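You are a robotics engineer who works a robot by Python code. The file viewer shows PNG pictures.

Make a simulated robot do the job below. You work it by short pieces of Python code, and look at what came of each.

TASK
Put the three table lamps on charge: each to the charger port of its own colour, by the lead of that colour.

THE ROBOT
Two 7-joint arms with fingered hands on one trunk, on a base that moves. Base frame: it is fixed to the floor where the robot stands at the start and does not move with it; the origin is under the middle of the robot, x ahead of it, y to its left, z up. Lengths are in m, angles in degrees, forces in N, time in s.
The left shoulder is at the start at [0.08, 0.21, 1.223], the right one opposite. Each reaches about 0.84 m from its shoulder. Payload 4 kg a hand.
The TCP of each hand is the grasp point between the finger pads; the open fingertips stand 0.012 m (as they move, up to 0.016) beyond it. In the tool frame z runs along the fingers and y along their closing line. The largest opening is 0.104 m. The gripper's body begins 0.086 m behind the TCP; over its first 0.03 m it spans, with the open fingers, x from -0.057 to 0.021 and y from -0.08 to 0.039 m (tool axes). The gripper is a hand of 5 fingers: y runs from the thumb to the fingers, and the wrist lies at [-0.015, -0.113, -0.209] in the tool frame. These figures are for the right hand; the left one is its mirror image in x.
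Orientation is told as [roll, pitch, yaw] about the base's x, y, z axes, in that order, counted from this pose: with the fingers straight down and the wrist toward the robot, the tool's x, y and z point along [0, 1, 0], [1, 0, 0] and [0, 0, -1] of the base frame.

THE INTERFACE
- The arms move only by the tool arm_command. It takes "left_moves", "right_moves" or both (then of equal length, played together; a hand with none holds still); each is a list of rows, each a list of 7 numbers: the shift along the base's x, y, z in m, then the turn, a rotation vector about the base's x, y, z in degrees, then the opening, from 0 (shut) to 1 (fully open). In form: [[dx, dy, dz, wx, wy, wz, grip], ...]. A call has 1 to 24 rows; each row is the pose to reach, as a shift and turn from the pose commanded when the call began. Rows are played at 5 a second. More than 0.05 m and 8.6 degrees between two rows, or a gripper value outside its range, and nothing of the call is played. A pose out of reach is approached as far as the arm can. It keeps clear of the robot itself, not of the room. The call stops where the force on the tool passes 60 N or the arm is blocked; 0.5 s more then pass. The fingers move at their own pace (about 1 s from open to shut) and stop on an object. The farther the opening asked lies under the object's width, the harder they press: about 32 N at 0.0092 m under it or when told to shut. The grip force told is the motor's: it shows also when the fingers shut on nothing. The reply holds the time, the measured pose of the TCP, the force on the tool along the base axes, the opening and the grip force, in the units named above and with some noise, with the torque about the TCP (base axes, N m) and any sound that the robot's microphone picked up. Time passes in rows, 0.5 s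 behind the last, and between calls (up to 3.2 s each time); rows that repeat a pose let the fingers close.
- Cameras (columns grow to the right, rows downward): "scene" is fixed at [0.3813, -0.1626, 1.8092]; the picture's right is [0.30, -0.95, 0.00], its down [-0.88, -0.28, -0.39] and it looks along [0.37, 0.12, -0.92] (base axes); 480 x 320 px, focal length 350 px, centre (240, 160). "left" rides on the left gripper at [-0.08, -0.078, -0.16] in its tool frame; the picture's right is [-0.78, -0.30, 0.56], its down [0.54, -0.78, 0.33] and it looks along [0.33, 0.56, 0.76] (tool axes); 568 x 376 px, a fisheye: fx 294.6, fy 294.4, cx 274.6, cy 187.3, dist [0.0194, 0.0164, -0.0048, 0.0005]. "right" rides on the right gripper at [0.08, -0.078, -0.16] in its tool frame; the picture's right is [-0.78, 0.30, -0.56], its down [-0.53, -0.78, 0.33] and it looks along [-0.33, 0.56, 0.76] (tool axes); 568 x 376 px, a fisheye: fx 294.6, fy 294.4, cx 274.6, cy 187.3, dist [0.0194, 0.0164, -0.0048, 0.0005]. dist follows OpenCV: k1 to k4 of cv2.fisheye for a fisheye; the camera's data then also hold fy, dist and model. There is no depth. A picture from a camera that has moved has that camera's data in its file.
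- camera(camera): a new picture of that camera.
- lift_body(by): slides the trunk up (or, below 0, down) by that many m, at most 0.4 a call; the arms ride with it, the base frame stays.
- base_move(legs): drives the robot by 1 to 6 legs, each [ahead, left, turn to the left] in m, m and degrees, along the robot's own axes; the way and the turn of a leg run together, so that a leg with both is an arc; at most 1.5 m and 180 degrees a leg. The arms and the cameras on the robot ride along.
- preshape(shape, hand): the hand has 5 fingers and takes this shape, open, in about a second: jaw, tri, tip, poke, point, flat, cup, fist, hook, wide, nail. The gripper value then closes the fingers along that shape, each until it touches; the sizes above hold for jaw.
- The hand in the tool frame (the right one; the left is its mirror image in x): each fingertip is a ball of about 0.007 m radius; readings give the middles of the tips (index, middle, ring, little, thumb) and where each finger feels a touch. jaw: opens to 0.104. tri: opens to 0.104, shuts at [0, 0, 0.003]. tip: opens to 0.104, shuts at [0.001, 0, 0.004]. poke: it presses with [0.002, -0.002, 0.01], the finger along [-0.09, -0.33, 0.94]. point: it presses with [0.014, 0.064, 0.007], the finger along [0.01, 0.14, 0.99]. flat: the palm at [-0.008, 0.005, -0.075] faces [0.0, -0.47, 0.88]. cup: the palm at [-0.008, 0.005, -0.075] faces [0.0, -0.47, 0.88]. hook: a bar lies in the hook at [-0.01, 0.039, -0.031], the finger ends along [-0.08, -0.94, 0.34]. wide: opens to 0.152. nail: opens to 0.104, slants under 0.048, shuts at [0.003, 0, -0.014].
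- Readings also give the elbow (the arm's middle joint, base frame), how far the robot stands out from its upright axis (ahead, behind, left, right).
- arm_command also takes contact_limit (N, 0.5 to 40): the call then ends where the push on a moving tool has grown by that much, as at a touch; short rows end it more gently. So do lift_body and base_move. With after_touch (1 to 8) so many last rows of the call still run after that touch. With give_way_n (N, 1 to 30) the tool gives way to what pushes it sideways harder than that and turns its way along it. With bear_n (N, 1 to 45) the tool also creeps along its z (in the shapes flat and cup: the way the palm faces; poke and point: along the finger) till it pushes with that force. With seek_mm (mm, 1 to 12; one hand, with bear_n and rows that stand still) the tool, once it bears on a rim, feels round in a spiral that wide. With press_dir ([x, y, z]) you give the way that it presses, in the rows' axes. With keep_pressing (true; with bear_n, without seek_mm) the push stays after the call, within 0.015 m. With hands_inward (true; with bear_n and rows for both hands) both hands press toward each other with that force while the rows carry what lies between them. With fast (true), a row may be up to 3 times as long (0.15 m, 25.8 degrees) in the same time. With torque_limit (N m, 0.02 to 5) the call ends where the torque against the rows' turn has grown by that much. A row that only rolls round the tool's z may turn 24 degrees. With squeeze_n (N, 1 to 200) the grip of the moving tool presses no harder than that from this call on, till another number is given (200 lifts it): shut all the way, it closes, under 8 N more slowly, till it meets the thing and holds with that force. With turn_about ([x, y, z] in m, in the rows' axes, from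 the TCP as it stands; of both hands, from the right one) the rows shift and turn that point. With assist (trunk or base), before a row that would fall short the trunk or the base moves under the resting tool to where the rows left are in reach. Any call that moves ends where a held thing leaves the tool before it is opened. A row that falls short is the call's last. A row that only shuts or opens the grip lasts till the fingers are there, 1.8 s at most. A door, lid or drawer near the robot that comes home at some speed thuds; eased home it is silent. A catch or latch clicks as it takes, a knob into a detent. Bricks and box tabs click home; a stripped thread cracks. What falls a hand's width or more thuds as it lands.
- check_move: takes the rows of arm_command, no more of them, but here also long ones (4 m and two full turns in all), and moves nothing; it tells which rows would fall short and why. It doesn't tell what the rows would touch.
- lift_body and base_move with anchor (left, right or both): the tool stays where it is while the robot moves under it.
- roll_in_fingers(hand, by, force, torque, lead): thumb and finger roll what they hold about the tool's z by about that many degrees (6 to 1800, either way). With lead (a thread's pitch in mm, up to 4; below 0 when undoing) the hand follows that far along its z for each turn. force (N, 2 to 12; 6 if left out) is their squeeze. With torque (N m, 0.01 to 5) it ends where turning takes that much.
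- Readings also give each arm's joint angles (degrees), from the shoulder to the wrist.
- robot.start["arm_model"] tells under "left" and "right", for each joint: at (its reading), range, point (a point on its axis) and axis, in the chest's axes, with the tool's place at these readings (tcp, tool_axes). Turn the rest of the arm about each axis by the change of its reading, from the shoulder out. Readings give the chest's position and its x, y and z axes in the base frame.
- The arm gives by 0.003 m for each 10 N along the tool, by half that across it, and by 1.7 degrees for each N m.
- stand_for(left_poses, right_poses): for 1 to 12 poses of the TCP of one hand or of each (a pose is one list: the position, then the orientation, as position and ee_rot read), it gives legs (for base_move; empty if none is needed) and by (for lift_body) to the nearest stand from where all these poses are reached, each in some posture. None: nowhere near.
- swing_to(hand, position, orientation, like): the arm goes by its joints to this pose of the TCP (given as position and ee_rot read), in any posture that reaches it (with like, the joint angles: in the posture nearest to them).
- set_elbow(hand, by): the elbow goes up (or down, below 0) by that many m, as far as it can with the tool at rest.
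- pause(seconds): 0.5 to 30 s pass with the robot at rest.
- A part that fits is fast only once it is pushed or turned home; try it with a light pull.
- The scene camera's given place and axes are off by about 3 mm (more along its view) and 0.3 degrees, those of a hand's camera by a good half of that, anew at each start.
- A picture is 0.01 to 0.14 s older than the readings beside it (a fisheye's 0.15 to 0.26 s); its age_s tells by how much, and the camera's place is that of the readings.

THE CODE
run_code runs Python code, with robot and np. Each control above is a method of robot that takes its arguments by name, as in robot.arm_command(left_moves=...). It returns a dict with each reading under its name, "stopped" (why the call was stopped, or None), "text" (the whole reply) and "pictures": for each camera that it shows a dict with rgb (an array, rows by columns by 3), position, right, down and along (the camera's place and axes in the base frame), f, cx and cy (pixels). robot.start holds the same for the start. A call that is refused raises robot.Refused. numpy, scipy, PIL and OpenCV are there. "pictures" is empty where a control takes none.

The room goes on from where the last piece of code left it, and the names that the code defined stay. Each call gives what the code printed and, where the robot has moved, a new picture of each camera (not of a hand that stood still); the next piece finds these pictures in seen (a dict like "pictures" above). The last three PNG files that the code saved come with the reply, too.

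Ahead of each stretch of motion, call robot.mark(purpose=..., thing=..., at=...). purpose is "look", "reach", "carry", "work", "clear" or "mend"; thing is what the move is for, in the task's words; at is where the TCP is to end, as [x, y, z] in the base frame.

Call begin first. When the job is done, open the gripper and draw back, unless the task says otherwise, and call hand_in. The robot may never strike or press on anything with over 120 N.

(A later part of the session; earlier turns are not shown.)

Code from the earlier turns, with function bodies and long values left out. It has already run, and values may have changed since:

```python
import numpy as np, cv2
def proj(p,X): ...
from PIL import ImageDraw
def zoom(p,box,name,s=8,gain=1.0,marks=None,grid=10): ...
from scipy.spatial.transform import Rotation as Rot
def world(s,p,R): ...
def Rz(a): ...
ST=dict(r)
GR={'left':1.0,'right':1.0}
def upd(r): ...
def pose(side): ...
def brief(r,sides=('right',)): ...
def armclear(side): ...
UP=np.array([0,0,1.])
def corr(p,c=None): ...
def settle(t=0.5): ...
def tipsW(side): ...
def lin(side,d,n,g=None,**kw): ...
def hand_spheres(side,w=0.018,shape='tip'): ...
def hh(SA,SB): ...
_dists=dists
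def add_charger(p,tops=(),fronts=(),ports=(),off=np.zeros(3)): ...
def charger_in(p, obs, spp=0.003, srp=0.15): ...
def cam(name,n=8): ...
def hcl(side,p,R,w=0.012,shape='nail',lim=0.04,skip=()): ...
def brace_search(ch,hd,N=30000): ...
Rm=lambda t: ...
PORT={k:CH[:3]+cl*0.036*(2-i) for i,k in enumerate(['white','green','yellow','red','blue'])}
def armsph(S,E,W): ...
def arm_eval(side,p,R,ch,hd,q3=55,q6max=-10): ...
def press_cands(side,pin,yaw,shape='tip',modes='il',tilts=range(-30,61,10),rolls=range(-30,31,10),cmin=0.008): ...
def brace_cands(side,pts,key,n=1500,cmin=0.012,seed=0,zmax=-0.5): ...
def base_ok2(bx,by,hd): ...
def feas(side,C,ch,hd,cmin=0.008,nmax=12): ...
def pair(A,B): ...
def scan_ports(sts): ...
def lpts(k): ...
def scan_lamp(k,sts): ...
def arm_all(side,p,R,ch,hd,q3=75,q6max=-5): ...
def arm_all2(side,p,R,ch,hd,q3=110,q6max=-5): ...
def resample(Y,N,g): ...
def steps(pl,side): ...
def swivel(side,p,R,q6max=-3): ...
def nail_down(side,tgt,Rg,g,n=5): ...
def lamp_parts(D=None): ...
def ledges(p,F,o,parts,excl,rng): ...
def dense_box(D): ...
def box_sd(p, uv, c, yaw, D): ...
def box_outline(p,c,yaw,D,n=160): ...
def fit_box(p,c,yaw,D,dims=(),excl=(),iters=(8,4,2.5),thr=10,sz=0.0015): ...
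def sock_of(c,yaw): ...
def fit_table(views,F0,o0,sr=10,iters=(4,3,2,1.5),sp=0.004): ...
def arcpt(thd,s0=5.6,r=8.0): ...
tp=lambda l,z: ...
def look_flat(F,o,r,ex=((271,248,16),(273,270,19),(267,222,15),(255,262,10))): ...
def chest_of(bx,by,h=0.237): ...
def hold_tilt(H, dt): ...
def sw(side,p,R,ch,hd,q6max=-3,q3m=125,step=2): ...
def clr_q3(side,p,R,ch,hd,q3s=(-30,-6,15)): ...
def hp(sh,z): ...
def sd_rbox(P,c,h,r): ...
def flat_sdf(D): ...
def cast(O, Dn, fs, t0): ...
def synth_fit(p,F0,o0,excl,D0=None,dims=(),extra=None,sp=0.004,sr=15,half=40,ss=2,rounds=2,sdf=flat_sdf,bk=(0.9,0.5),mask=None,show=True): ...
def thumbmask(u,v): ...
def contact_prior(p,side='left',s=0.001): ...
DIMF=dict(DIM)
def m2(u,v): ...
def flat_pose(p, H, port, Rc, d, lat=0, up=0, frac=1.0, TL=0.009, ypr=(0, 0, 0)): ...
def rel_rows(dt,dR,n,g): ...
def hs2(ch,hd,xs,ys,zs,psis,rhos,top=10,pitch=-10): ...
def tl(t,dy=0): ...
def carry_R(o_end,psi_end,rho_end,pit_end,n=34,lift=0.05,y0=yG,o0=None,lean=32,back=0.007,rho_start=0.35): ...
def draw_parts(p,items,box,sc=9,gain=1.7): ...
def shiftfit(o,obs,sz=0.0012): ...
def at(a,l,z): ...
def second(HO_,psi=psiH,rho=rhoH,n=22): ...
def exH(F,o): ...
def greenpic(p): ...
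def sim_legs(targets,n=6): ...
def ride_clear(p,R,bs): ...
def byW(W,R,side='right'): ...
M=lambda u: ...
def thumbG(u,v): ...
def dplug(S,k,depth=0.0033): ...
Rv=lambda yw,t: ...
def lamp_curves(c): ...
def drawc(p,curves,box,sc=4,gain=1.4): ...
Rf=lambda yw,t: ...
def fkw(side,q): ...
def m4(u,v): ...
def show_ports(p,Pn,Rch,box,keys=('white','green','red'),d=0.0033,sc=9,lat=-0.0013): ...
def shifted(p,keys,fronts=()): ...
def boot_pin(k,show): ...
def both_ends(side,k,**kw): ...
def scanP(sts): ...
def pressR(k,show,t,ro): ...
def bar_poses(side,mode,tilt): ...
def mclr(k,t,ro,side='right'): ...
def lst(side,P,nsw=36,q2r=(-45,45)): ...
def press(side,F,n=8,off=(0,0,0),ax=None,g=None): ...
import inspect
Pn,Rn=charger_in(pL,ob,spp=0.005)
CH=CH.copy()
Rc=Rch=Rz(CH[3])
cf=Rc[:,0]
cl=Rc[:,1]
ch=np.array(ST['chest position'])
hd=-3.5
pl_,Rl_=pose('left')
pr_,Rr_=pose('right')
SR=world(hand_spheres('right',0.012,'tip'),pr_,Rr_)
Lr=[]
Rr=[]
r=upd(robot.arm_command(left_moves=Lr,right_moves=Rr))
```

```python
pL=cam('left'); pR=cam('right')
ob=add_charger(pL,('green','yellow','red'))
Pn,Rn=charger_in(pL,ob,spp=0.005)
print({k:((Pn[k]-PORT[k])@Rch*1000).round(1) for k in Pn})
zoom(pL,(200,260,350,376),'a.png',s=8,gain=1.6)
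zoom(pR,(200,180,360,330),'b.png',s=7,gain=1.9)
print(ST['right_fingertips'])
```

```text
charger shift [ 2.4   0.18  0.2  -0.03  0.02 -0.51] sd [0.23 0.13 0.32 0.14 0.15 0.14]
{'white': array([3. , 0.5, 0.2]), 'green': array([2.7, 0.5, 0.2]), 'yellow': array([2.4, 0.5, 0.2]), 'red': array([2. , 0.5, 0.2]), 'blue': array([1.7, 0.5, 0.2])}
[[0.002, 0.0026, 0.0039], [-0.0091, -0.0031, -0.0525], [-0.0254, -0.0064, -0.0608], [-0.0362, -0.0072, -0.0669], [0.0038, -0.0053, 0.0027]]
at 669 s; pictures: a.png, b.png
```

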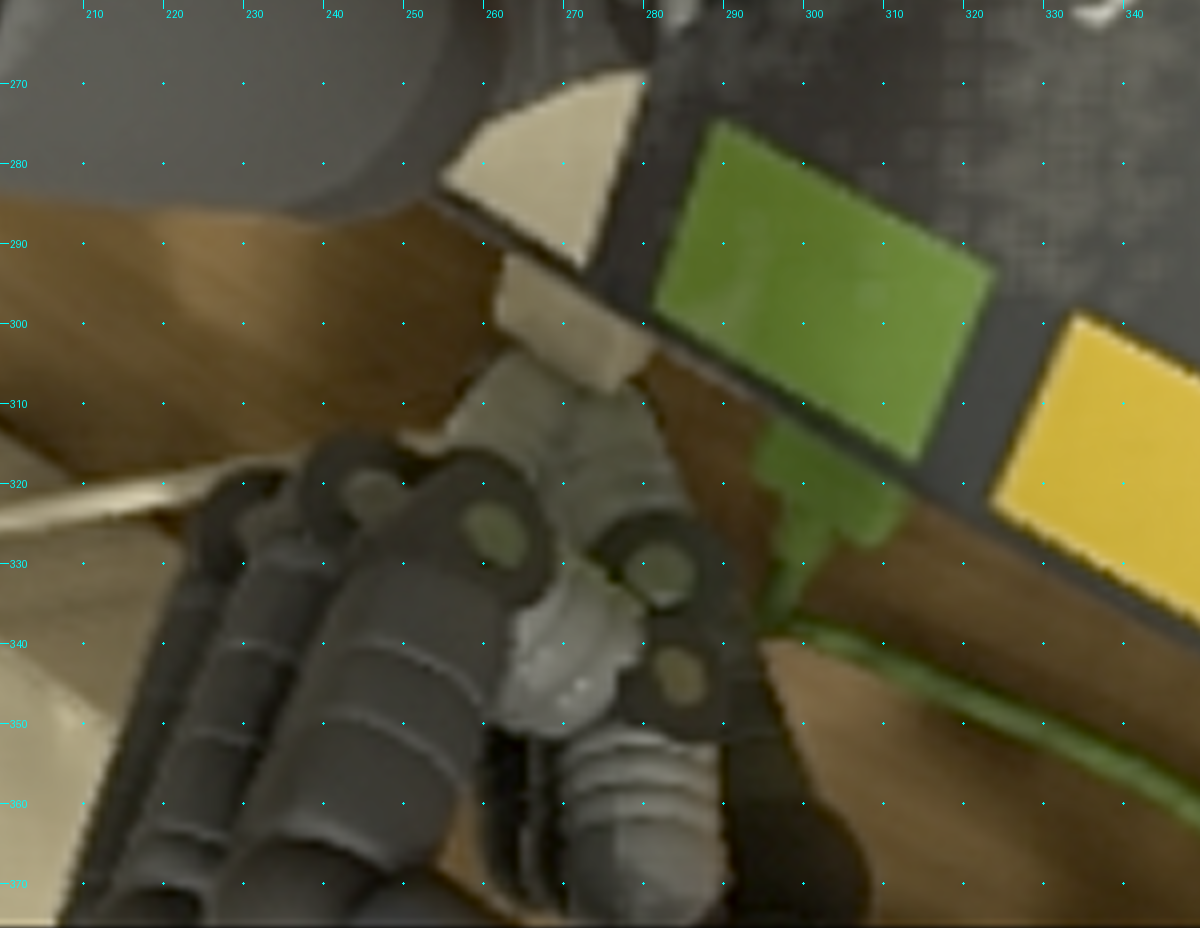

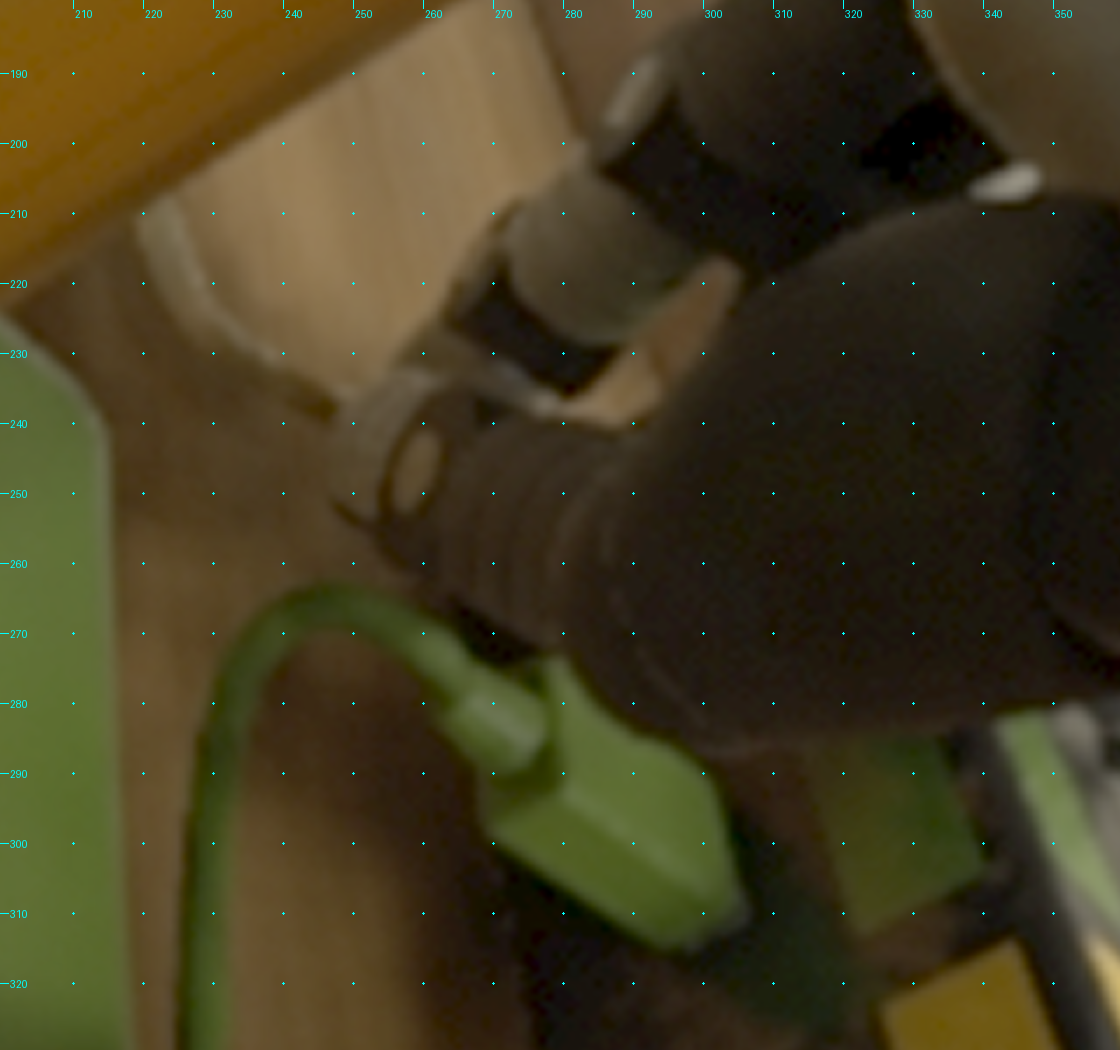

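```python
CH=CH.copy(); CH[:2]=Pn['yellow'][:2]; CH[3]=-8.17
Rc=Rch=Rz(CH[3]); cf=Rc[:,0]; cl=Rc[:,1]
for k in PORT: PORT[k]=np.r_[Pn[k][:2],0.8448]
def rearface(k,show,lat=0,up=0):
    W,T,L=DIMF['W'],DIMF['T'],DIMF['L']
    return np.array([PORT[k]+Rch@np.array([-L-show,s*W/2+lat,t*T/2+up]) for s,t in ((1,1),(-1,1),(-1,-1),(1,-1))])
def ovl(p,box,name,s,polys,gain=1.6):
    im=zoom(p,box,None,s=s,gain=gain,grid=10); d=ImageDraw.Draw(im)
    for P,c in polys:
        uv=proj(corr(p),P); xy=[((u-box[0]+0.5)*s-0.5,(v-box[1]+0.5)*s-0.5) for u,v in uv]; d.line(xy+[xy[0]],fill=c)
    if name: im.save(name)
    return im
ovl(pL,(245,275,395,376),'a.png',9,[(rearface(k,sh)[:2],c) for k in ('white','green','red') for sh,c in ((0,'cyan'),(0.003,'magenta'),(0.006,'yellow'))])
print(((tipsW('right')[[0,4]]-PORT['white'])@Rch*1000).round(1))
```

```text
[[-39.3  -0.4   4. ]
 [-41.1  -7.4   0.1]]
at 669 s; pictures: a.png
```

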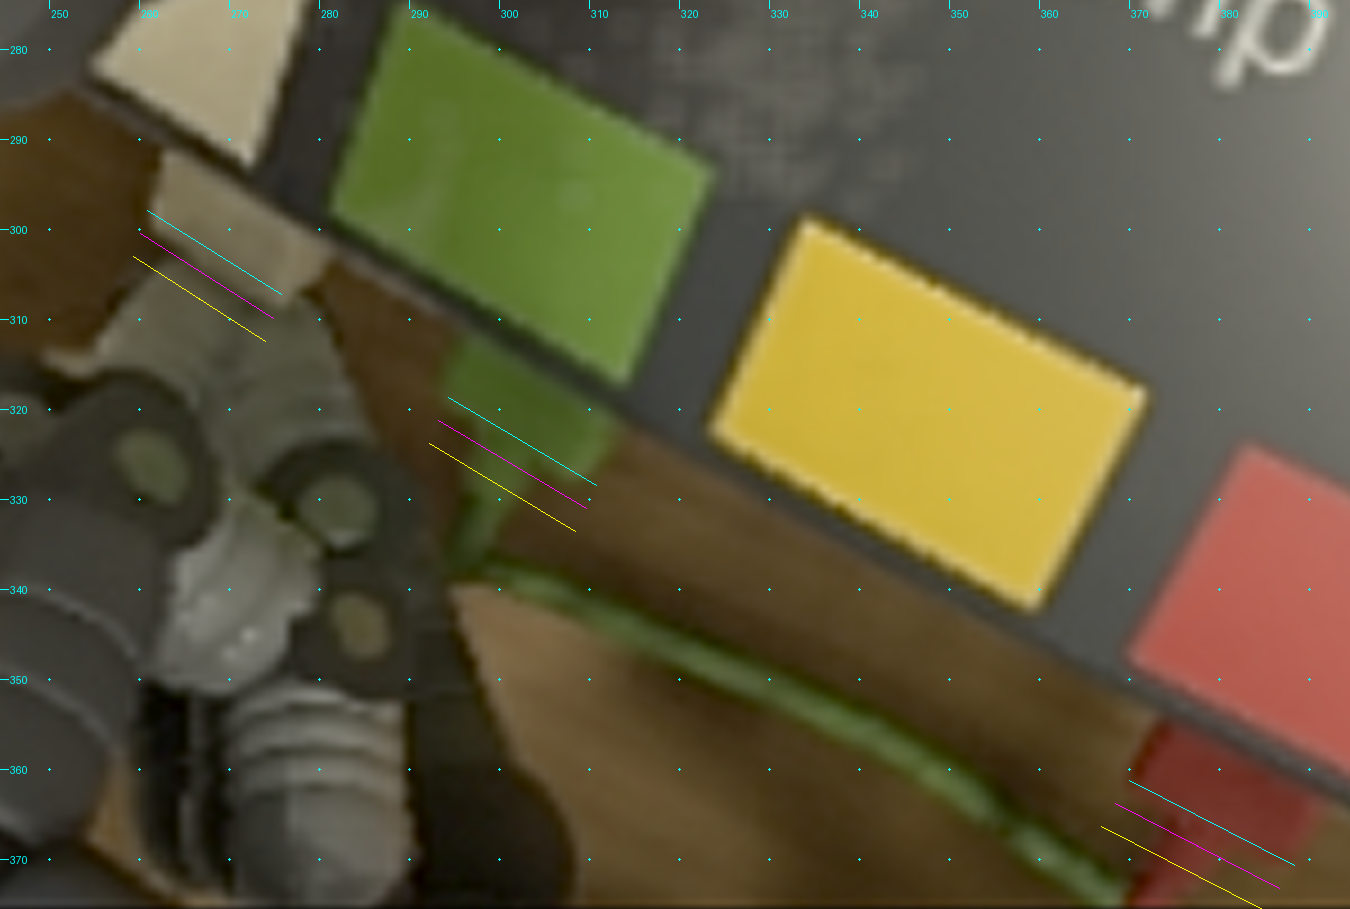

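```python
r=upd(robot.arm_command(left_moves=[[0,0,0,0,0,0,GR['left']]]*5,bear_n=26,press_dir=[0,0,-1],keep_pressing=True)); brief(r,('left','right'))
pt,Rt=pressR('white',0.0025,20,33); pr_,Rr_=pose('right')
print('target-now',((pt-pr_)@Rch*1000).round(1),Rot.from_matrix(Rt@Rr_.T).as_rotvec(degrees=True).round(1))
print(((tipsW('right')[[0,4]]-PORT['white'])@Rch*1000).round(1))
```

```text
stopped: None t 672.3
  left [0.8777, 0.1156, 0.8821] [10.6, 20.1, 47.6] F [-5.6, 4.4, 27.0] T [-0.23, 0.14, -0.08] w 0.0001 gf 15.8 
   q [-24.9, 39.5, 28.7, 40.5, -38.0, -76.0, 57.0] E [0.5813, 0.1197, 1.166]
  right [0.7911, 0.1317, 0.8509] [-20.4, -33.3, 85.0] F [-3.8, 0.0, 0.9] T [-0.02, 0.02, 0.0] w 0.0 gf 9.1 
   q [-10.8, 24.1, -40.9, 31.2, 134.3, -37.4, -149.2] E [0.5093, -0.2047, 1.1272]
  # left_mean force: [-3.69, 2.59, 22.15]
  # left_still pressing with: 26
  # left_touch: [[-0.0045, -0.0061, 0.0052], -, -, -, -]
  # right_mean force: [-4.07, 0.34, 0.54]
  # left joints allow a turn about the tool's z of: [110.0, -20.0]
target-now [ 4.1  2.  -3. ] [-0.3  0.4 -3. ]
[[-39.9  -1.3   3.2]
 [-42.1  -5.8  -0.3]]
at 672 s; pictures: scene, left
```

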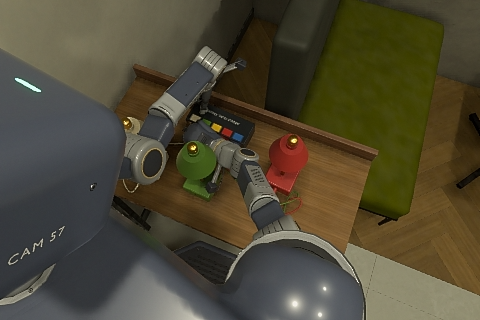

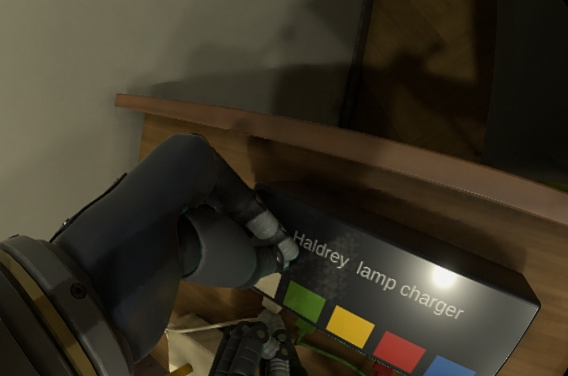

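```python
o=-cf*0.0025+cl*0.0008
r=upd(robot.arm_command(left_moves=[[*map(float,o*min(1,(i+1)/2)),0,0,0,GR['left']] for i in range(3)],bear_n=26,press_dir=[0,0,-1],keep_pressing=True)); print(r['left_force'],r['left_position'],r['right_force'])
robot.mark(purpose='work',thing='white lead: flat plug into the white charger port',at=[*map(float,pt)])
rw=[]
for a,l,z,w,g in [(-2,0.3,0,-0.5,0.13),(-2,1.5,-1,-1.5,0.13),(-2,2.6,-2.5,-2.5,0.13),(-1.5,2.6,-3.0,-2.5,0.13),(-1.5,2.6,-3.0,-2.5,0.0)]:
    rw.append([*map(float,Rch@np.array([a,l,z])*1e-3),0,0,w,g])
r=upd(robot.arm_command(right_moves=rw,squeeze_n=10)); GR['right']=0.0; brief(r,('left','right'))
print(((tipsW('right')[[0,4]]-PORT['white'])@Rch*1000).round(1))
pL=cam('left'); ovl(pL,(215,265,365,376),'a.png',8,[(rearface(k,sh)[:2],c) for k in ('white','green') for sh,c in ((0,'cyan'),(0.003,'magenta'))])
```

```text
[-1.5, 1.4, 25.4] [0.8776, 0.1156, 0.8821] [-5.0, 0.7, 0.5]
stopped: None t 675.6
  left [0.8776, 0.1156, 0.8821] [10.4, 20.0, 47.6] F [-1.6, 1.1, 25.8] T [-0.19, 0.1, -0.04] w 0.0001 gf 15.7 
   q [-25.2, 39.0, 28.7, 41.5, -37.8, -76.1, 56.8] E [0.5762, 0.1177, 1.1647]
  right [0.7915, 0.135, 0.8474] [-20.4, -33.4, 82.3] F [-1.6, 1.2, 0.9] T [0.0, -0.02, 0.0] w 0.0052 gf 4.8 
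   q [-12.7, 22.8, -38.4, 32.1, 136.6, -34.8, -151.6] E [0.5026, -0.2027, 1.1276]
  # left_still pressing with: 26
  # left_touch: [[-0.0058, -0.007, 0.006], -, -, -, -]
  # right_touch: [[-0.0035, 0.0074, 0.0107], -, -, -, [-0.0022, -0.0079, 0.0054]]
  # right joints allow a turn about the tool's z of: [30.0, -90.0]
[[-40.6   6.2   2.2]
 [-40.7  -8.   -4.3]]
at 676 s; pictures: scene, right, a.png
```

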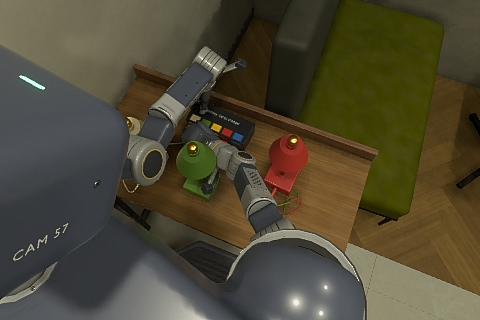

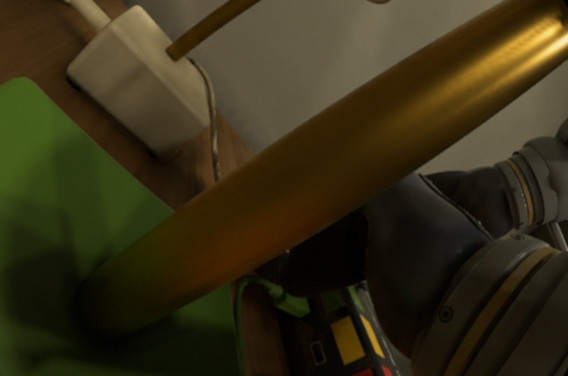

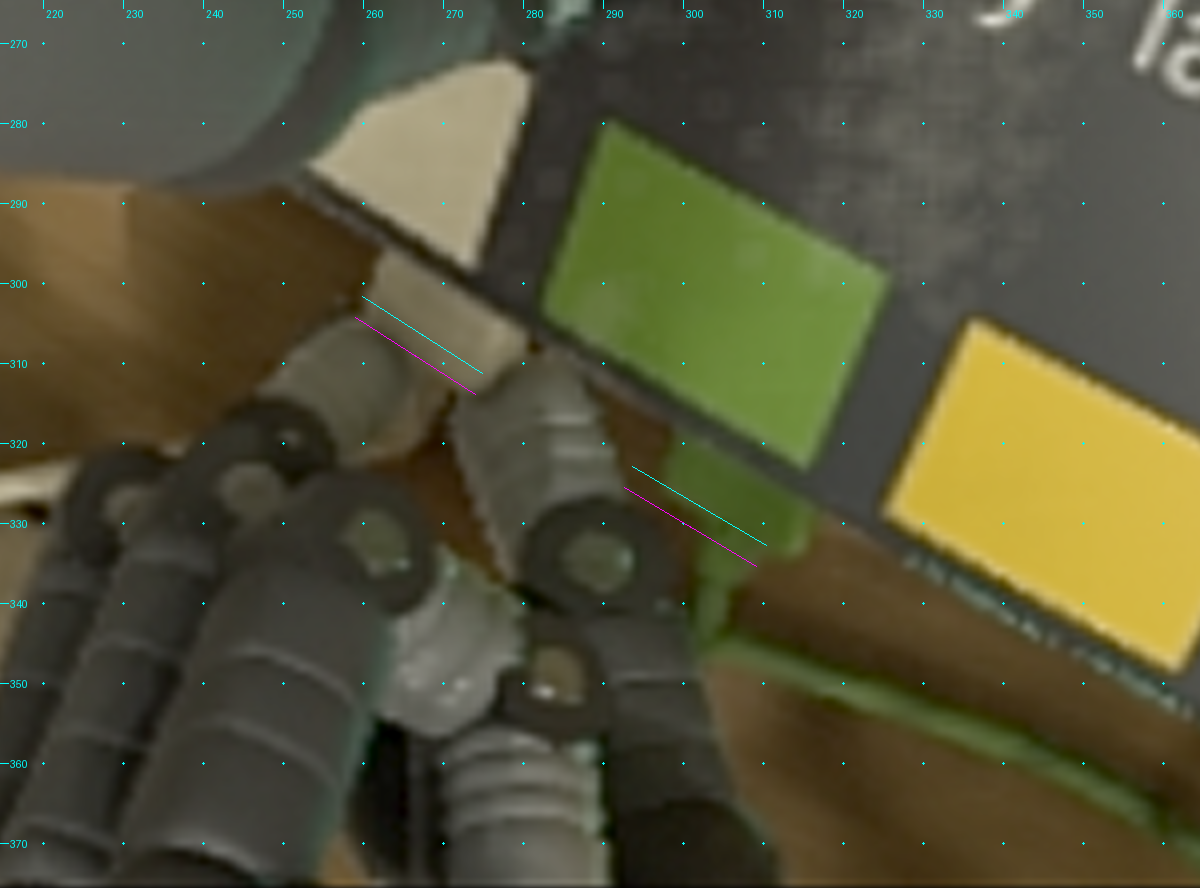

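```python
r=settle(0.5); brief(r,('right',)); armclear('right')
print(((tipsW('right')[[0,4]]-PORT['white'])@Rch*1000).round(1))
pL=cam('left'); pR=cam('right')
ovl(pL,(215,265,365,376),'a.png',8,[(rearface(k,sh)[:2],c) for k in ('white','green') for sh,c in ((0,'cyan'),(0.003,'magenta'))])
zoom(pR,(200,210,360,340),'b.png',s=7,gain=2.0)
pr_,Rr_=pose('right')
for t in r['right_touch'] if isinstance(r['right_touch'],list) else []: 
    if t is not None and not isinstance(t,str): print(((Rr_@np.array(t)+pr_-PORT['white'])@Rch*1000).round(1))
print(r['right_touch'])
```

```text
stopped: None t 676.2
  right [0.7912, 0.1352, 0.8473] [-20.4, -33.4, 82.3] F [-4.3, 1.9, 0.5] T [0.03, 0.01, 0.04] w 0.0042 gf 10.4 
   q [-12.8, 22.7, -38.4, 32.0, 136.6, -34.8, -151.6] E [0.5026, -0.2027, 1.1276]
  # left_mean force: [-1.54, 1.4, 25.9]
  # left_still pressing with: 26
  # left_touch: [[-0.0051, -0.007, 0.0065], -, -, -, -]
  # right_mean force: [-2.68, 0.23, 0.05]
  # right_touch: [[-0.0036, 0.0069, 0.0101], -, -, -, [-0.0023, -0.0081, 0.0066]]
right arm {'green': 33, 'green_base': 55, 'red': 31, 'red_base': 66, 'table': 79}
right hand {'green': 16, 'green_base': 23, 'red': 40, 'charger': 21, 'table': 6}
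[[-39.3   6.2   3.1]
 [-41.8  -6.9  -3.9]]
[-33.3   8.8  -0.6]
[-35.6  -5.3  -6.5]
[[-0.0036, 0.0069, 0.0101], None, None, None, [-0.0023, -0.0081, 0.0066]]
at 676 s; pictures: scene, a.png, b.png
```

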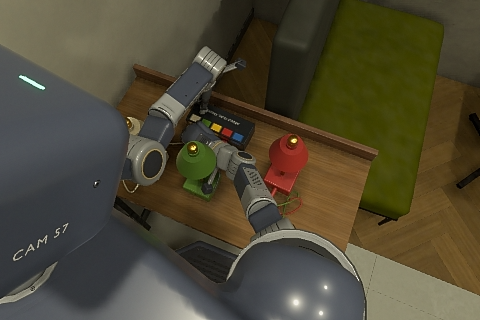

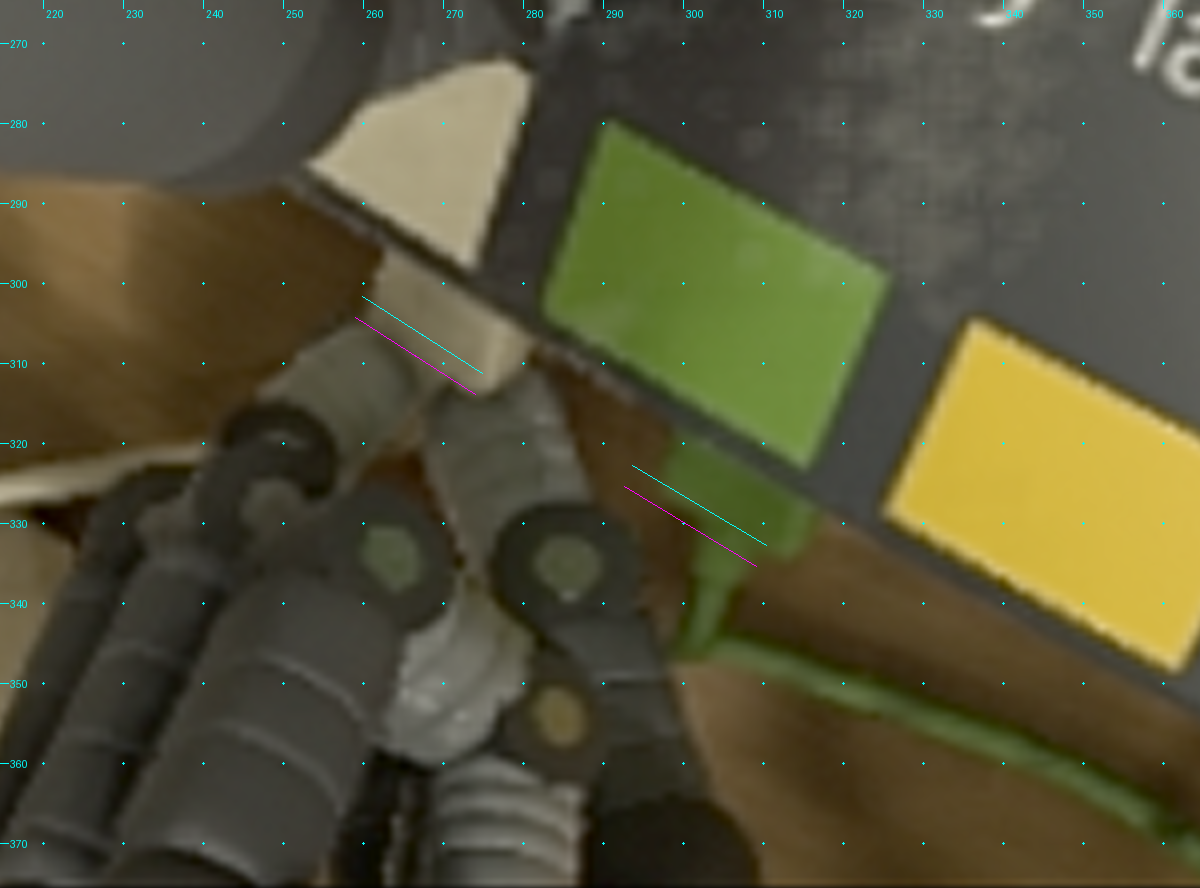

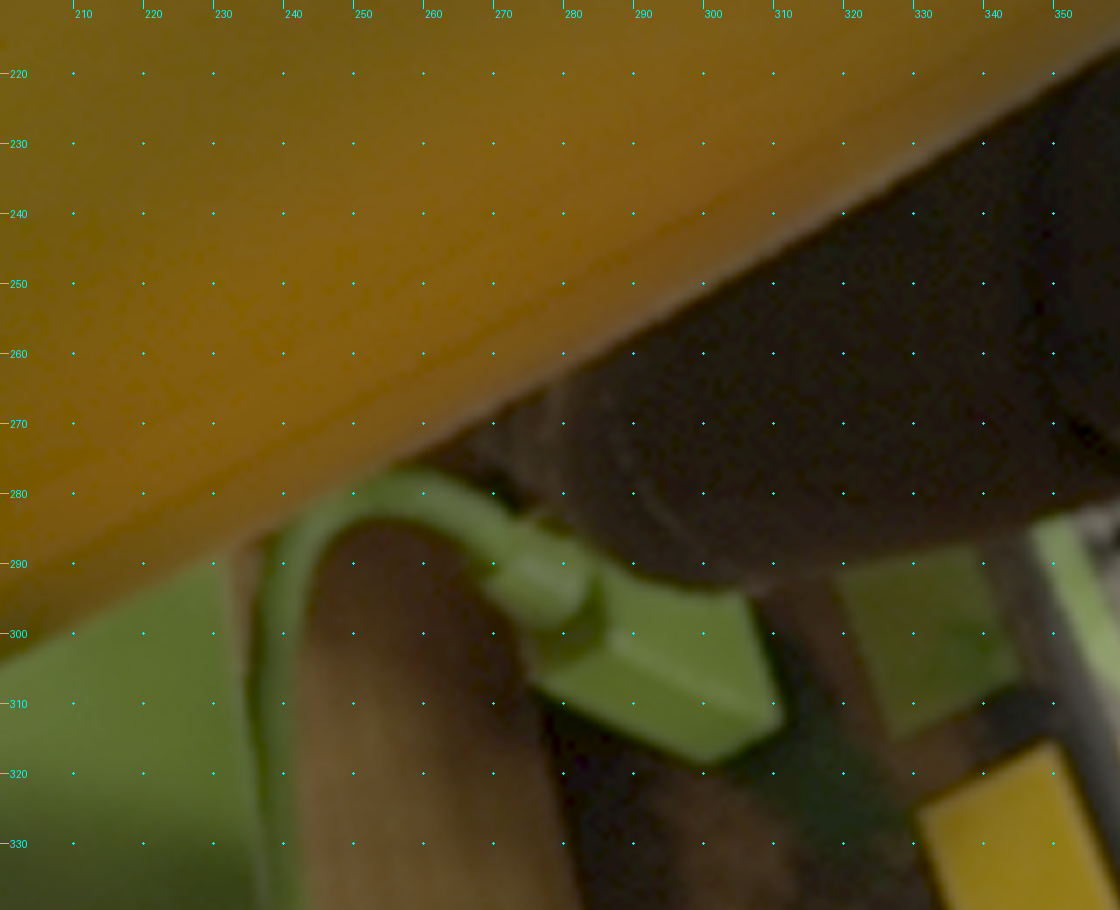

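```python
T=tipsW('right')[[0,4]]
th=np.linspace(0,2*np.pi,24)
cc=corr(pL)
circ=lambda c,r:np.array([c+r*(np.cos(t)*np.array(cc['right'])+np.sin(t)*np.array(cc['down'])) for t in th])
tt=[Rr_@np.array(t)+pr_ for t in r['right_touch'] if t is not None]
ovl(pL,(235,280,315,345),'a.png',14,[(rearface('white',0.0025),'magenta')]+[(circ(t,0.007),'cyan') for t in T]+[(circ(t,0.0006),'red') for t in tt])
```

```text
at 676 s; pictures: a.png
```

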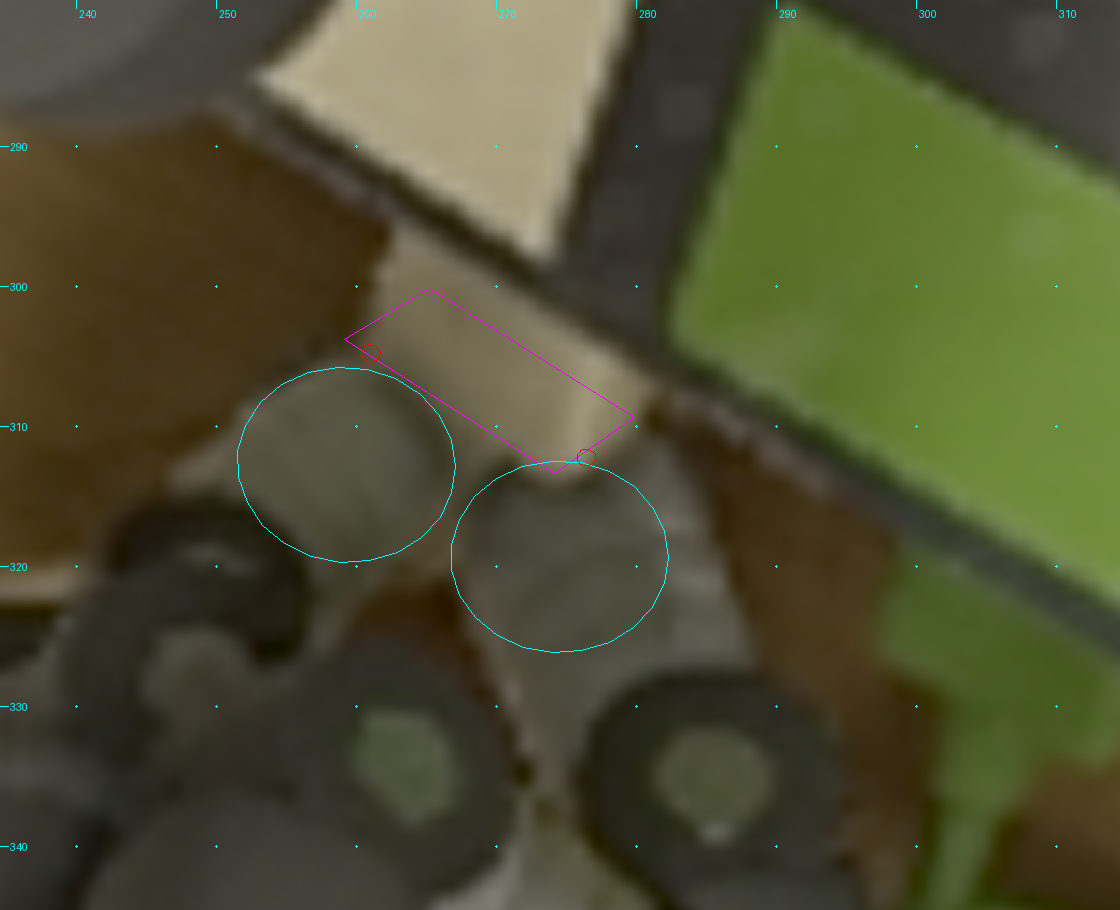

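```python
r=press('right',18,10,(0,0,0.0008))
print(((tipsW('right')[[0,4]]-PORT['white'])@Rch*1000).round(1)); print(r['left_position'])
pL=cam('left')
ob=add_charger(pL,('green','yellow','red')); Pn,Rn=charger_in(pL,ob,spp=0.005)
print({k:((Pn[k]-PORT[k])@Rch*1000).round(1) for k in Pn})
ovl(pL,(215,265,365,376),'a.png',8,[(rearface(k,sh)[:2],c) for k in ('white','green') for sh,c in ((0,'cyan'),(0.003,'magenta'))])
```

```text
heard None stop None went [4.7 1.3 1.1] F [-17.8   3.4   1.9] w 0.0025 [[-0.0017, 0.0066, 0.0084], None, None, None, [0.0, -0.0073, 0.0048]] | other F [2.1, 0.7, 25.6]
[[-34.7   7.5   4.2]
 [-39.5  -4.1  -3.6]]
[0.8775, 0.1156, 0.8821]
charger shift [-0.71  0.4  -0.37 -0.03  0.01  0.05] sd [0.22 0.13 0.31 0.14 0.15 0.14]
{'white': array([-0.8,  0.3, -0.4]), 'green': array([-0.8,  0.3, -0.4]), 'yellow': array([-0.8,  0.3, -0.4]), 'red': array([-0.7,  0.3, -0.4]), 'blue': array([-0.7,  0.3, -0.3])}
at 678 s; pictures: scene, right, a.png
```

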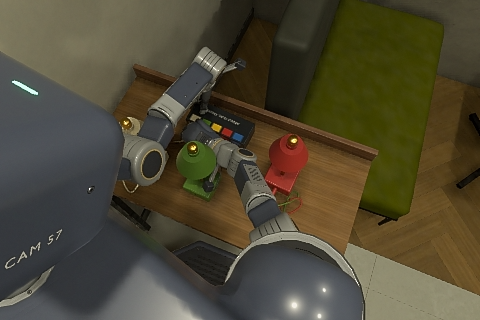

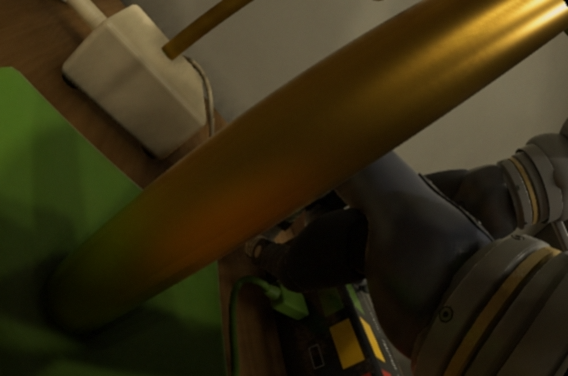

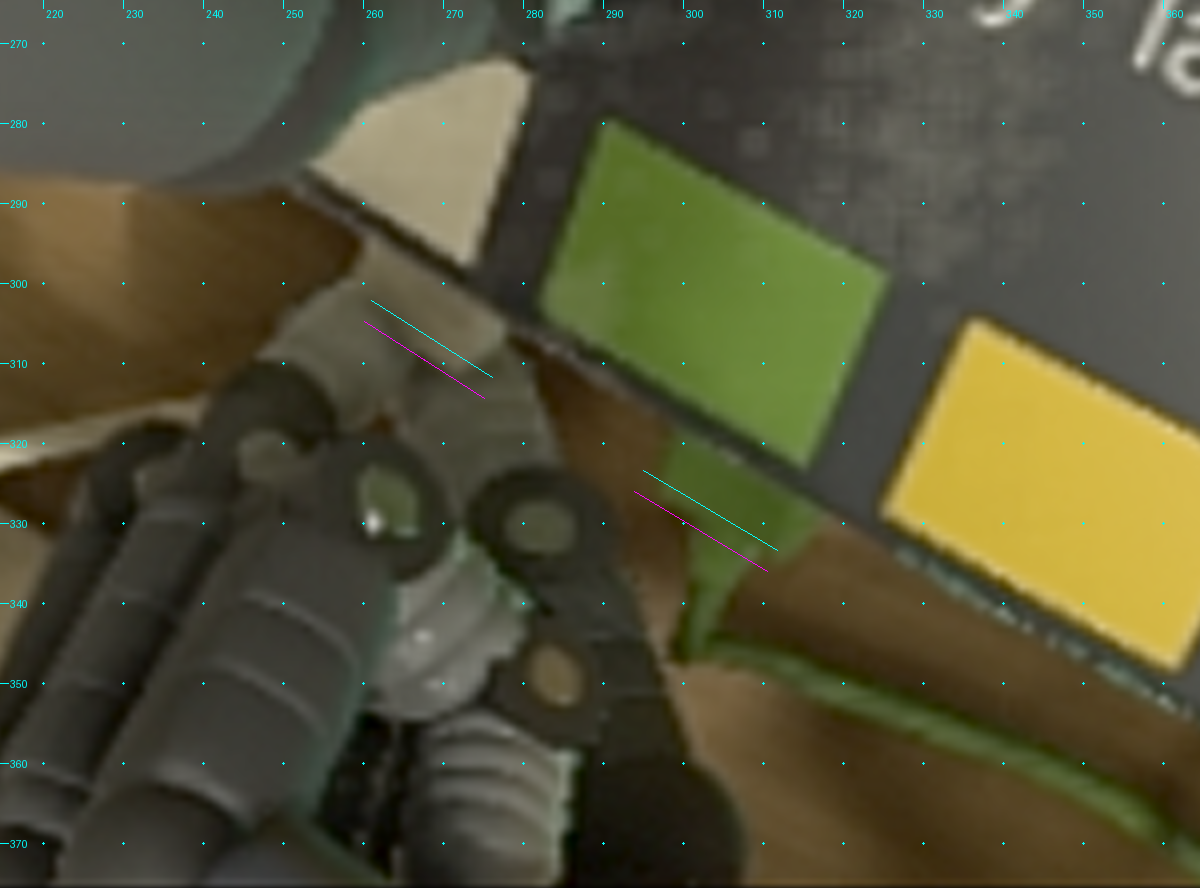

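```python
print(r['text'])
pL=cam('left'); pR=cam('right')
ovl(pL,(240,280,330,355),'a.png',13,[(rearface(k,sh)[:2],c) for k in ('white','green') for sh,c in ((0.0008,'cyan'),)],gain=1.5)
zoom(pR,(220,225,350,335),'b.png',s=9,gain=2.2)
```

```text
clock: 678.4
left_position: [0.8775, 0.1156, 0.8821]
left_ee_rot: [10.1, 19.8, 47.5]
left_force: [2.1, 0.7, 25.6]
left_mean force: [1.43, 0.67, 24.09]
left_still pressing with: 26
left_torque: [-0.23, 0.14, 0.02]
left_width: 0.0001
left_grip_force: 16.1
left_shape: tip
left_fingertips: [[-0.0029, -0.0083, 0.0001], [0.0092, -0.0025, -0.0465], [0.0245, -0.0074, -0.0556], [0.0356, -0.0079, -0.0619], [0.0068, -0.0094, 0.0034]]
left_touch: [[-0.005, -0.0075, 0.0054], -, -, -, [0.0024, -0.0112, 0.0072]]
left_joint angles: [-25.1, 39.2, 28.7, 41.0, -37.8, -75.6, 57.1]
left_elbow: [0.5777, 0.1175, 1.1647]
right_position: [0.796, 0.1358, 0.8484]
right_ee_rot: [-20.1, -33.5, 83.2]
right_force: [-17.1, 5.9, 1.9]
right_mean force: [-15.43, 4.18, 1.49]
right_torque: [0.04, 0.06, 0.13]
right_width: 0.0025
right_grip_force: 9.9
right_shape: tip
right_fingertips: [[0.0005, 0.0068, 0.0038], [-0.0095, -0.0024, -0.059], [-0.0258, -0.0047, -0.0651], [-0.0367, -0.0064, -0.071], [0.0053, -0.0071, 0.0022]]
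right_touch: [[-0.0017, 0.0066, 0.0084], -, -, -, [0.0, -0.0073, 0.0048]]
right_joint angles: [-14.1, 24.9, -37.7, 28.8, 137.1, -36.7, -151.5]
right_elbow: [0.5164, -0.2032, 1.1282]
right joints allow a turn about the tool's z of: [30.0, -90.0]
trunk travel left (down, up): [-0.782, 0.058]
robot x, y, heading: [0.3351, 0.0059, -3.5]
stands out: [0.602, 0.27, 0.296, 0.288]
chest position: [0.3326, 0.0063, 1.4069]
chest axes: [[0.998, -0.0635, 0.0027], [0.0635, 0.998, -0.0002], [-0.0027, 0.0003, 1.0]]
at 678 s; pictures: a.png, b.png
```

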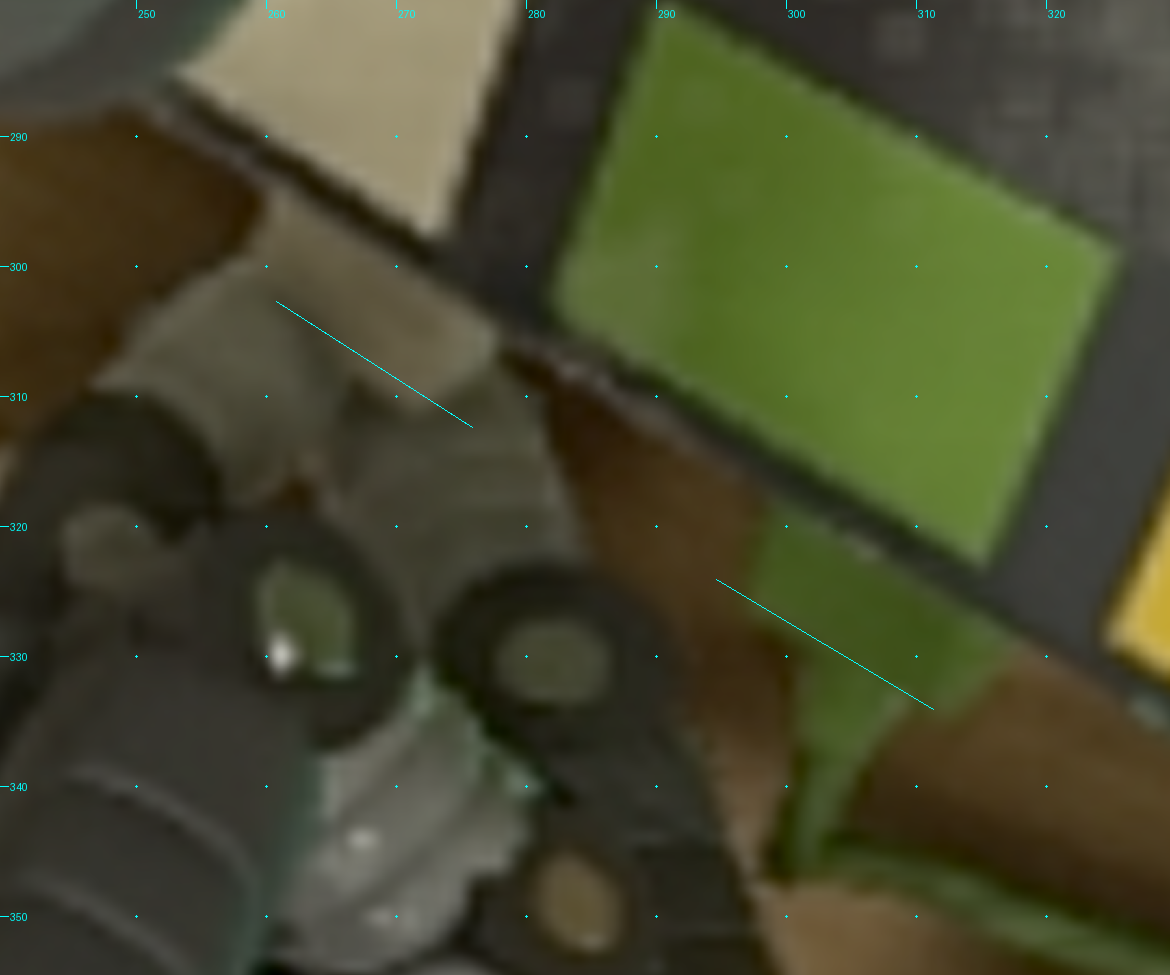

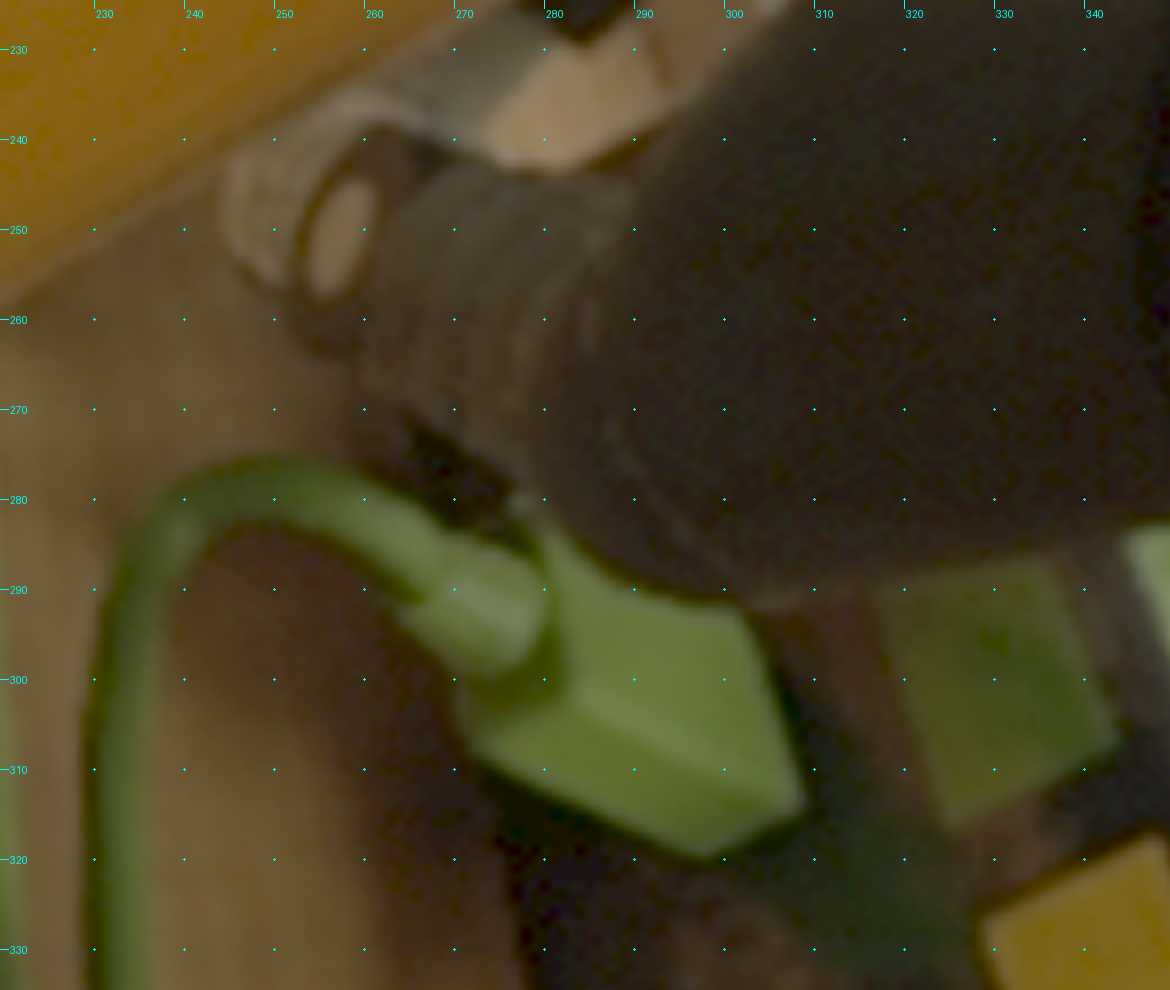

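```python
r=press('right',18,8,(0,-0.003,-0.0003))
print(((tipsW('right')[[0,4]]-PORT['white'])@Rch*1000).round(1)); print([l for l in r['text'].split('\n') if 'heard' in l])
pL=cam('left')
ovl(pL,(240,280,330,355),'a.png',13,[(rearface(k,sh)[:2],c) for k in ('white','green') for sh,c in ((0.0008,'cyan'),)],gain=1.5)
```

```text
heard snap stop None went [ 1.1 -2.5 -0.2] F [-19.3   1.3   1.7] w 0.0024 [[-0.002, 0.0067, 0.0093], None, None, None, [0.0007, -0.0057, 0.0058]] | other F [2.3, 0.8, 25.4]
[[-33.7   5.    4. ]
 [-37.3  -6.9  -3.8]]
['heard: snap']
at 680 s; pictures: scene, right, a.png
```

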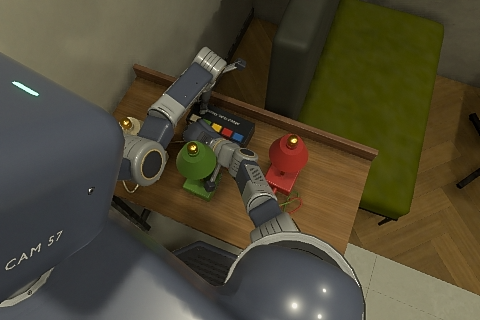

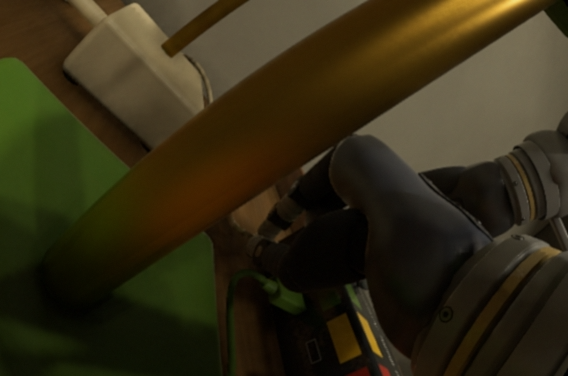

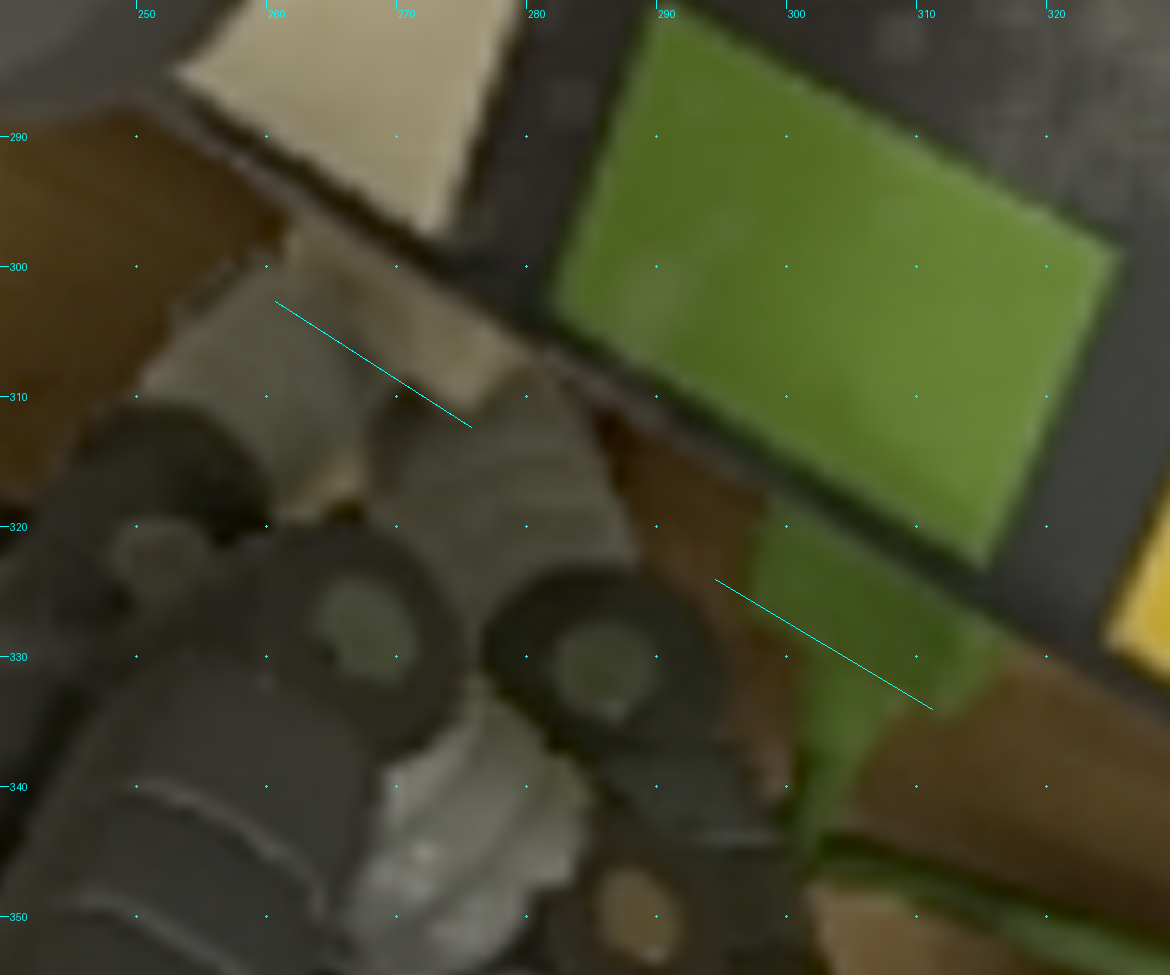

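```python
pg,Rg=pressR('green',0.0,25,30)
print('green pose',pg.round(4),hcl('right',pg-cf*0.011,Rg,w=0.014,shape='tip'),hcl('right',pg,Rg,w=0.012,shape='tip'))
robot.mark(purpose='clear',thing='white lead: flat plug',at=[*map(float,pose('right')[0]-cf*0.009)])
r=lin('right',-cf*0.0075,3); brief(r,('right',)); print(r['left_force'],r['chest position'])
print(((tipsW('right')[[0,4]]-PORT['white'])@Rch*1000).round(1))
```

```text
green pose [0.7925 0.0974 0.8479] {'green': 28, 'green_base': 17, 'red': 31, 'charger': 30, 'table': 9} {'green': 33, 'green_base': 24, 'red': 24, 'charger': 20, 'table': 9}
stopped: None t 681.2
  right [0.7958, 0.1337, 0.8488] [-20.3, -33.5, 82.9] F [-7.2, 2.4, 1.3] T [0.0, 0.01, 0.05] w 0.0024 gf 9.9 
   q [-13.3, 24.1, -37.6, 30.0, 136.2, -36.4, -151.3] E [0.5127, -0.2007, 1.1274]
  # left_still pressing with: 26
  # left_touch: [[-0.0045, -0.0073, 0.0059], -, -, -, [0.0029, -0.0104, 0.007]]
  # right_touch: [[-0.003, 0.0069, 0.0085], -, -, -, [0.0016, -0.0054, 0.0058]]
  # right joints allow a turn about the tool's z of: [30.0, -90.0]
[-1.6, 1.6, 28.3] [0.3351, 0.007, 1.4072]
[[-34.6   5.4   4.6]
 [-38.3  -6.5  -3.2]]
at 681 s; pictures: scene
```

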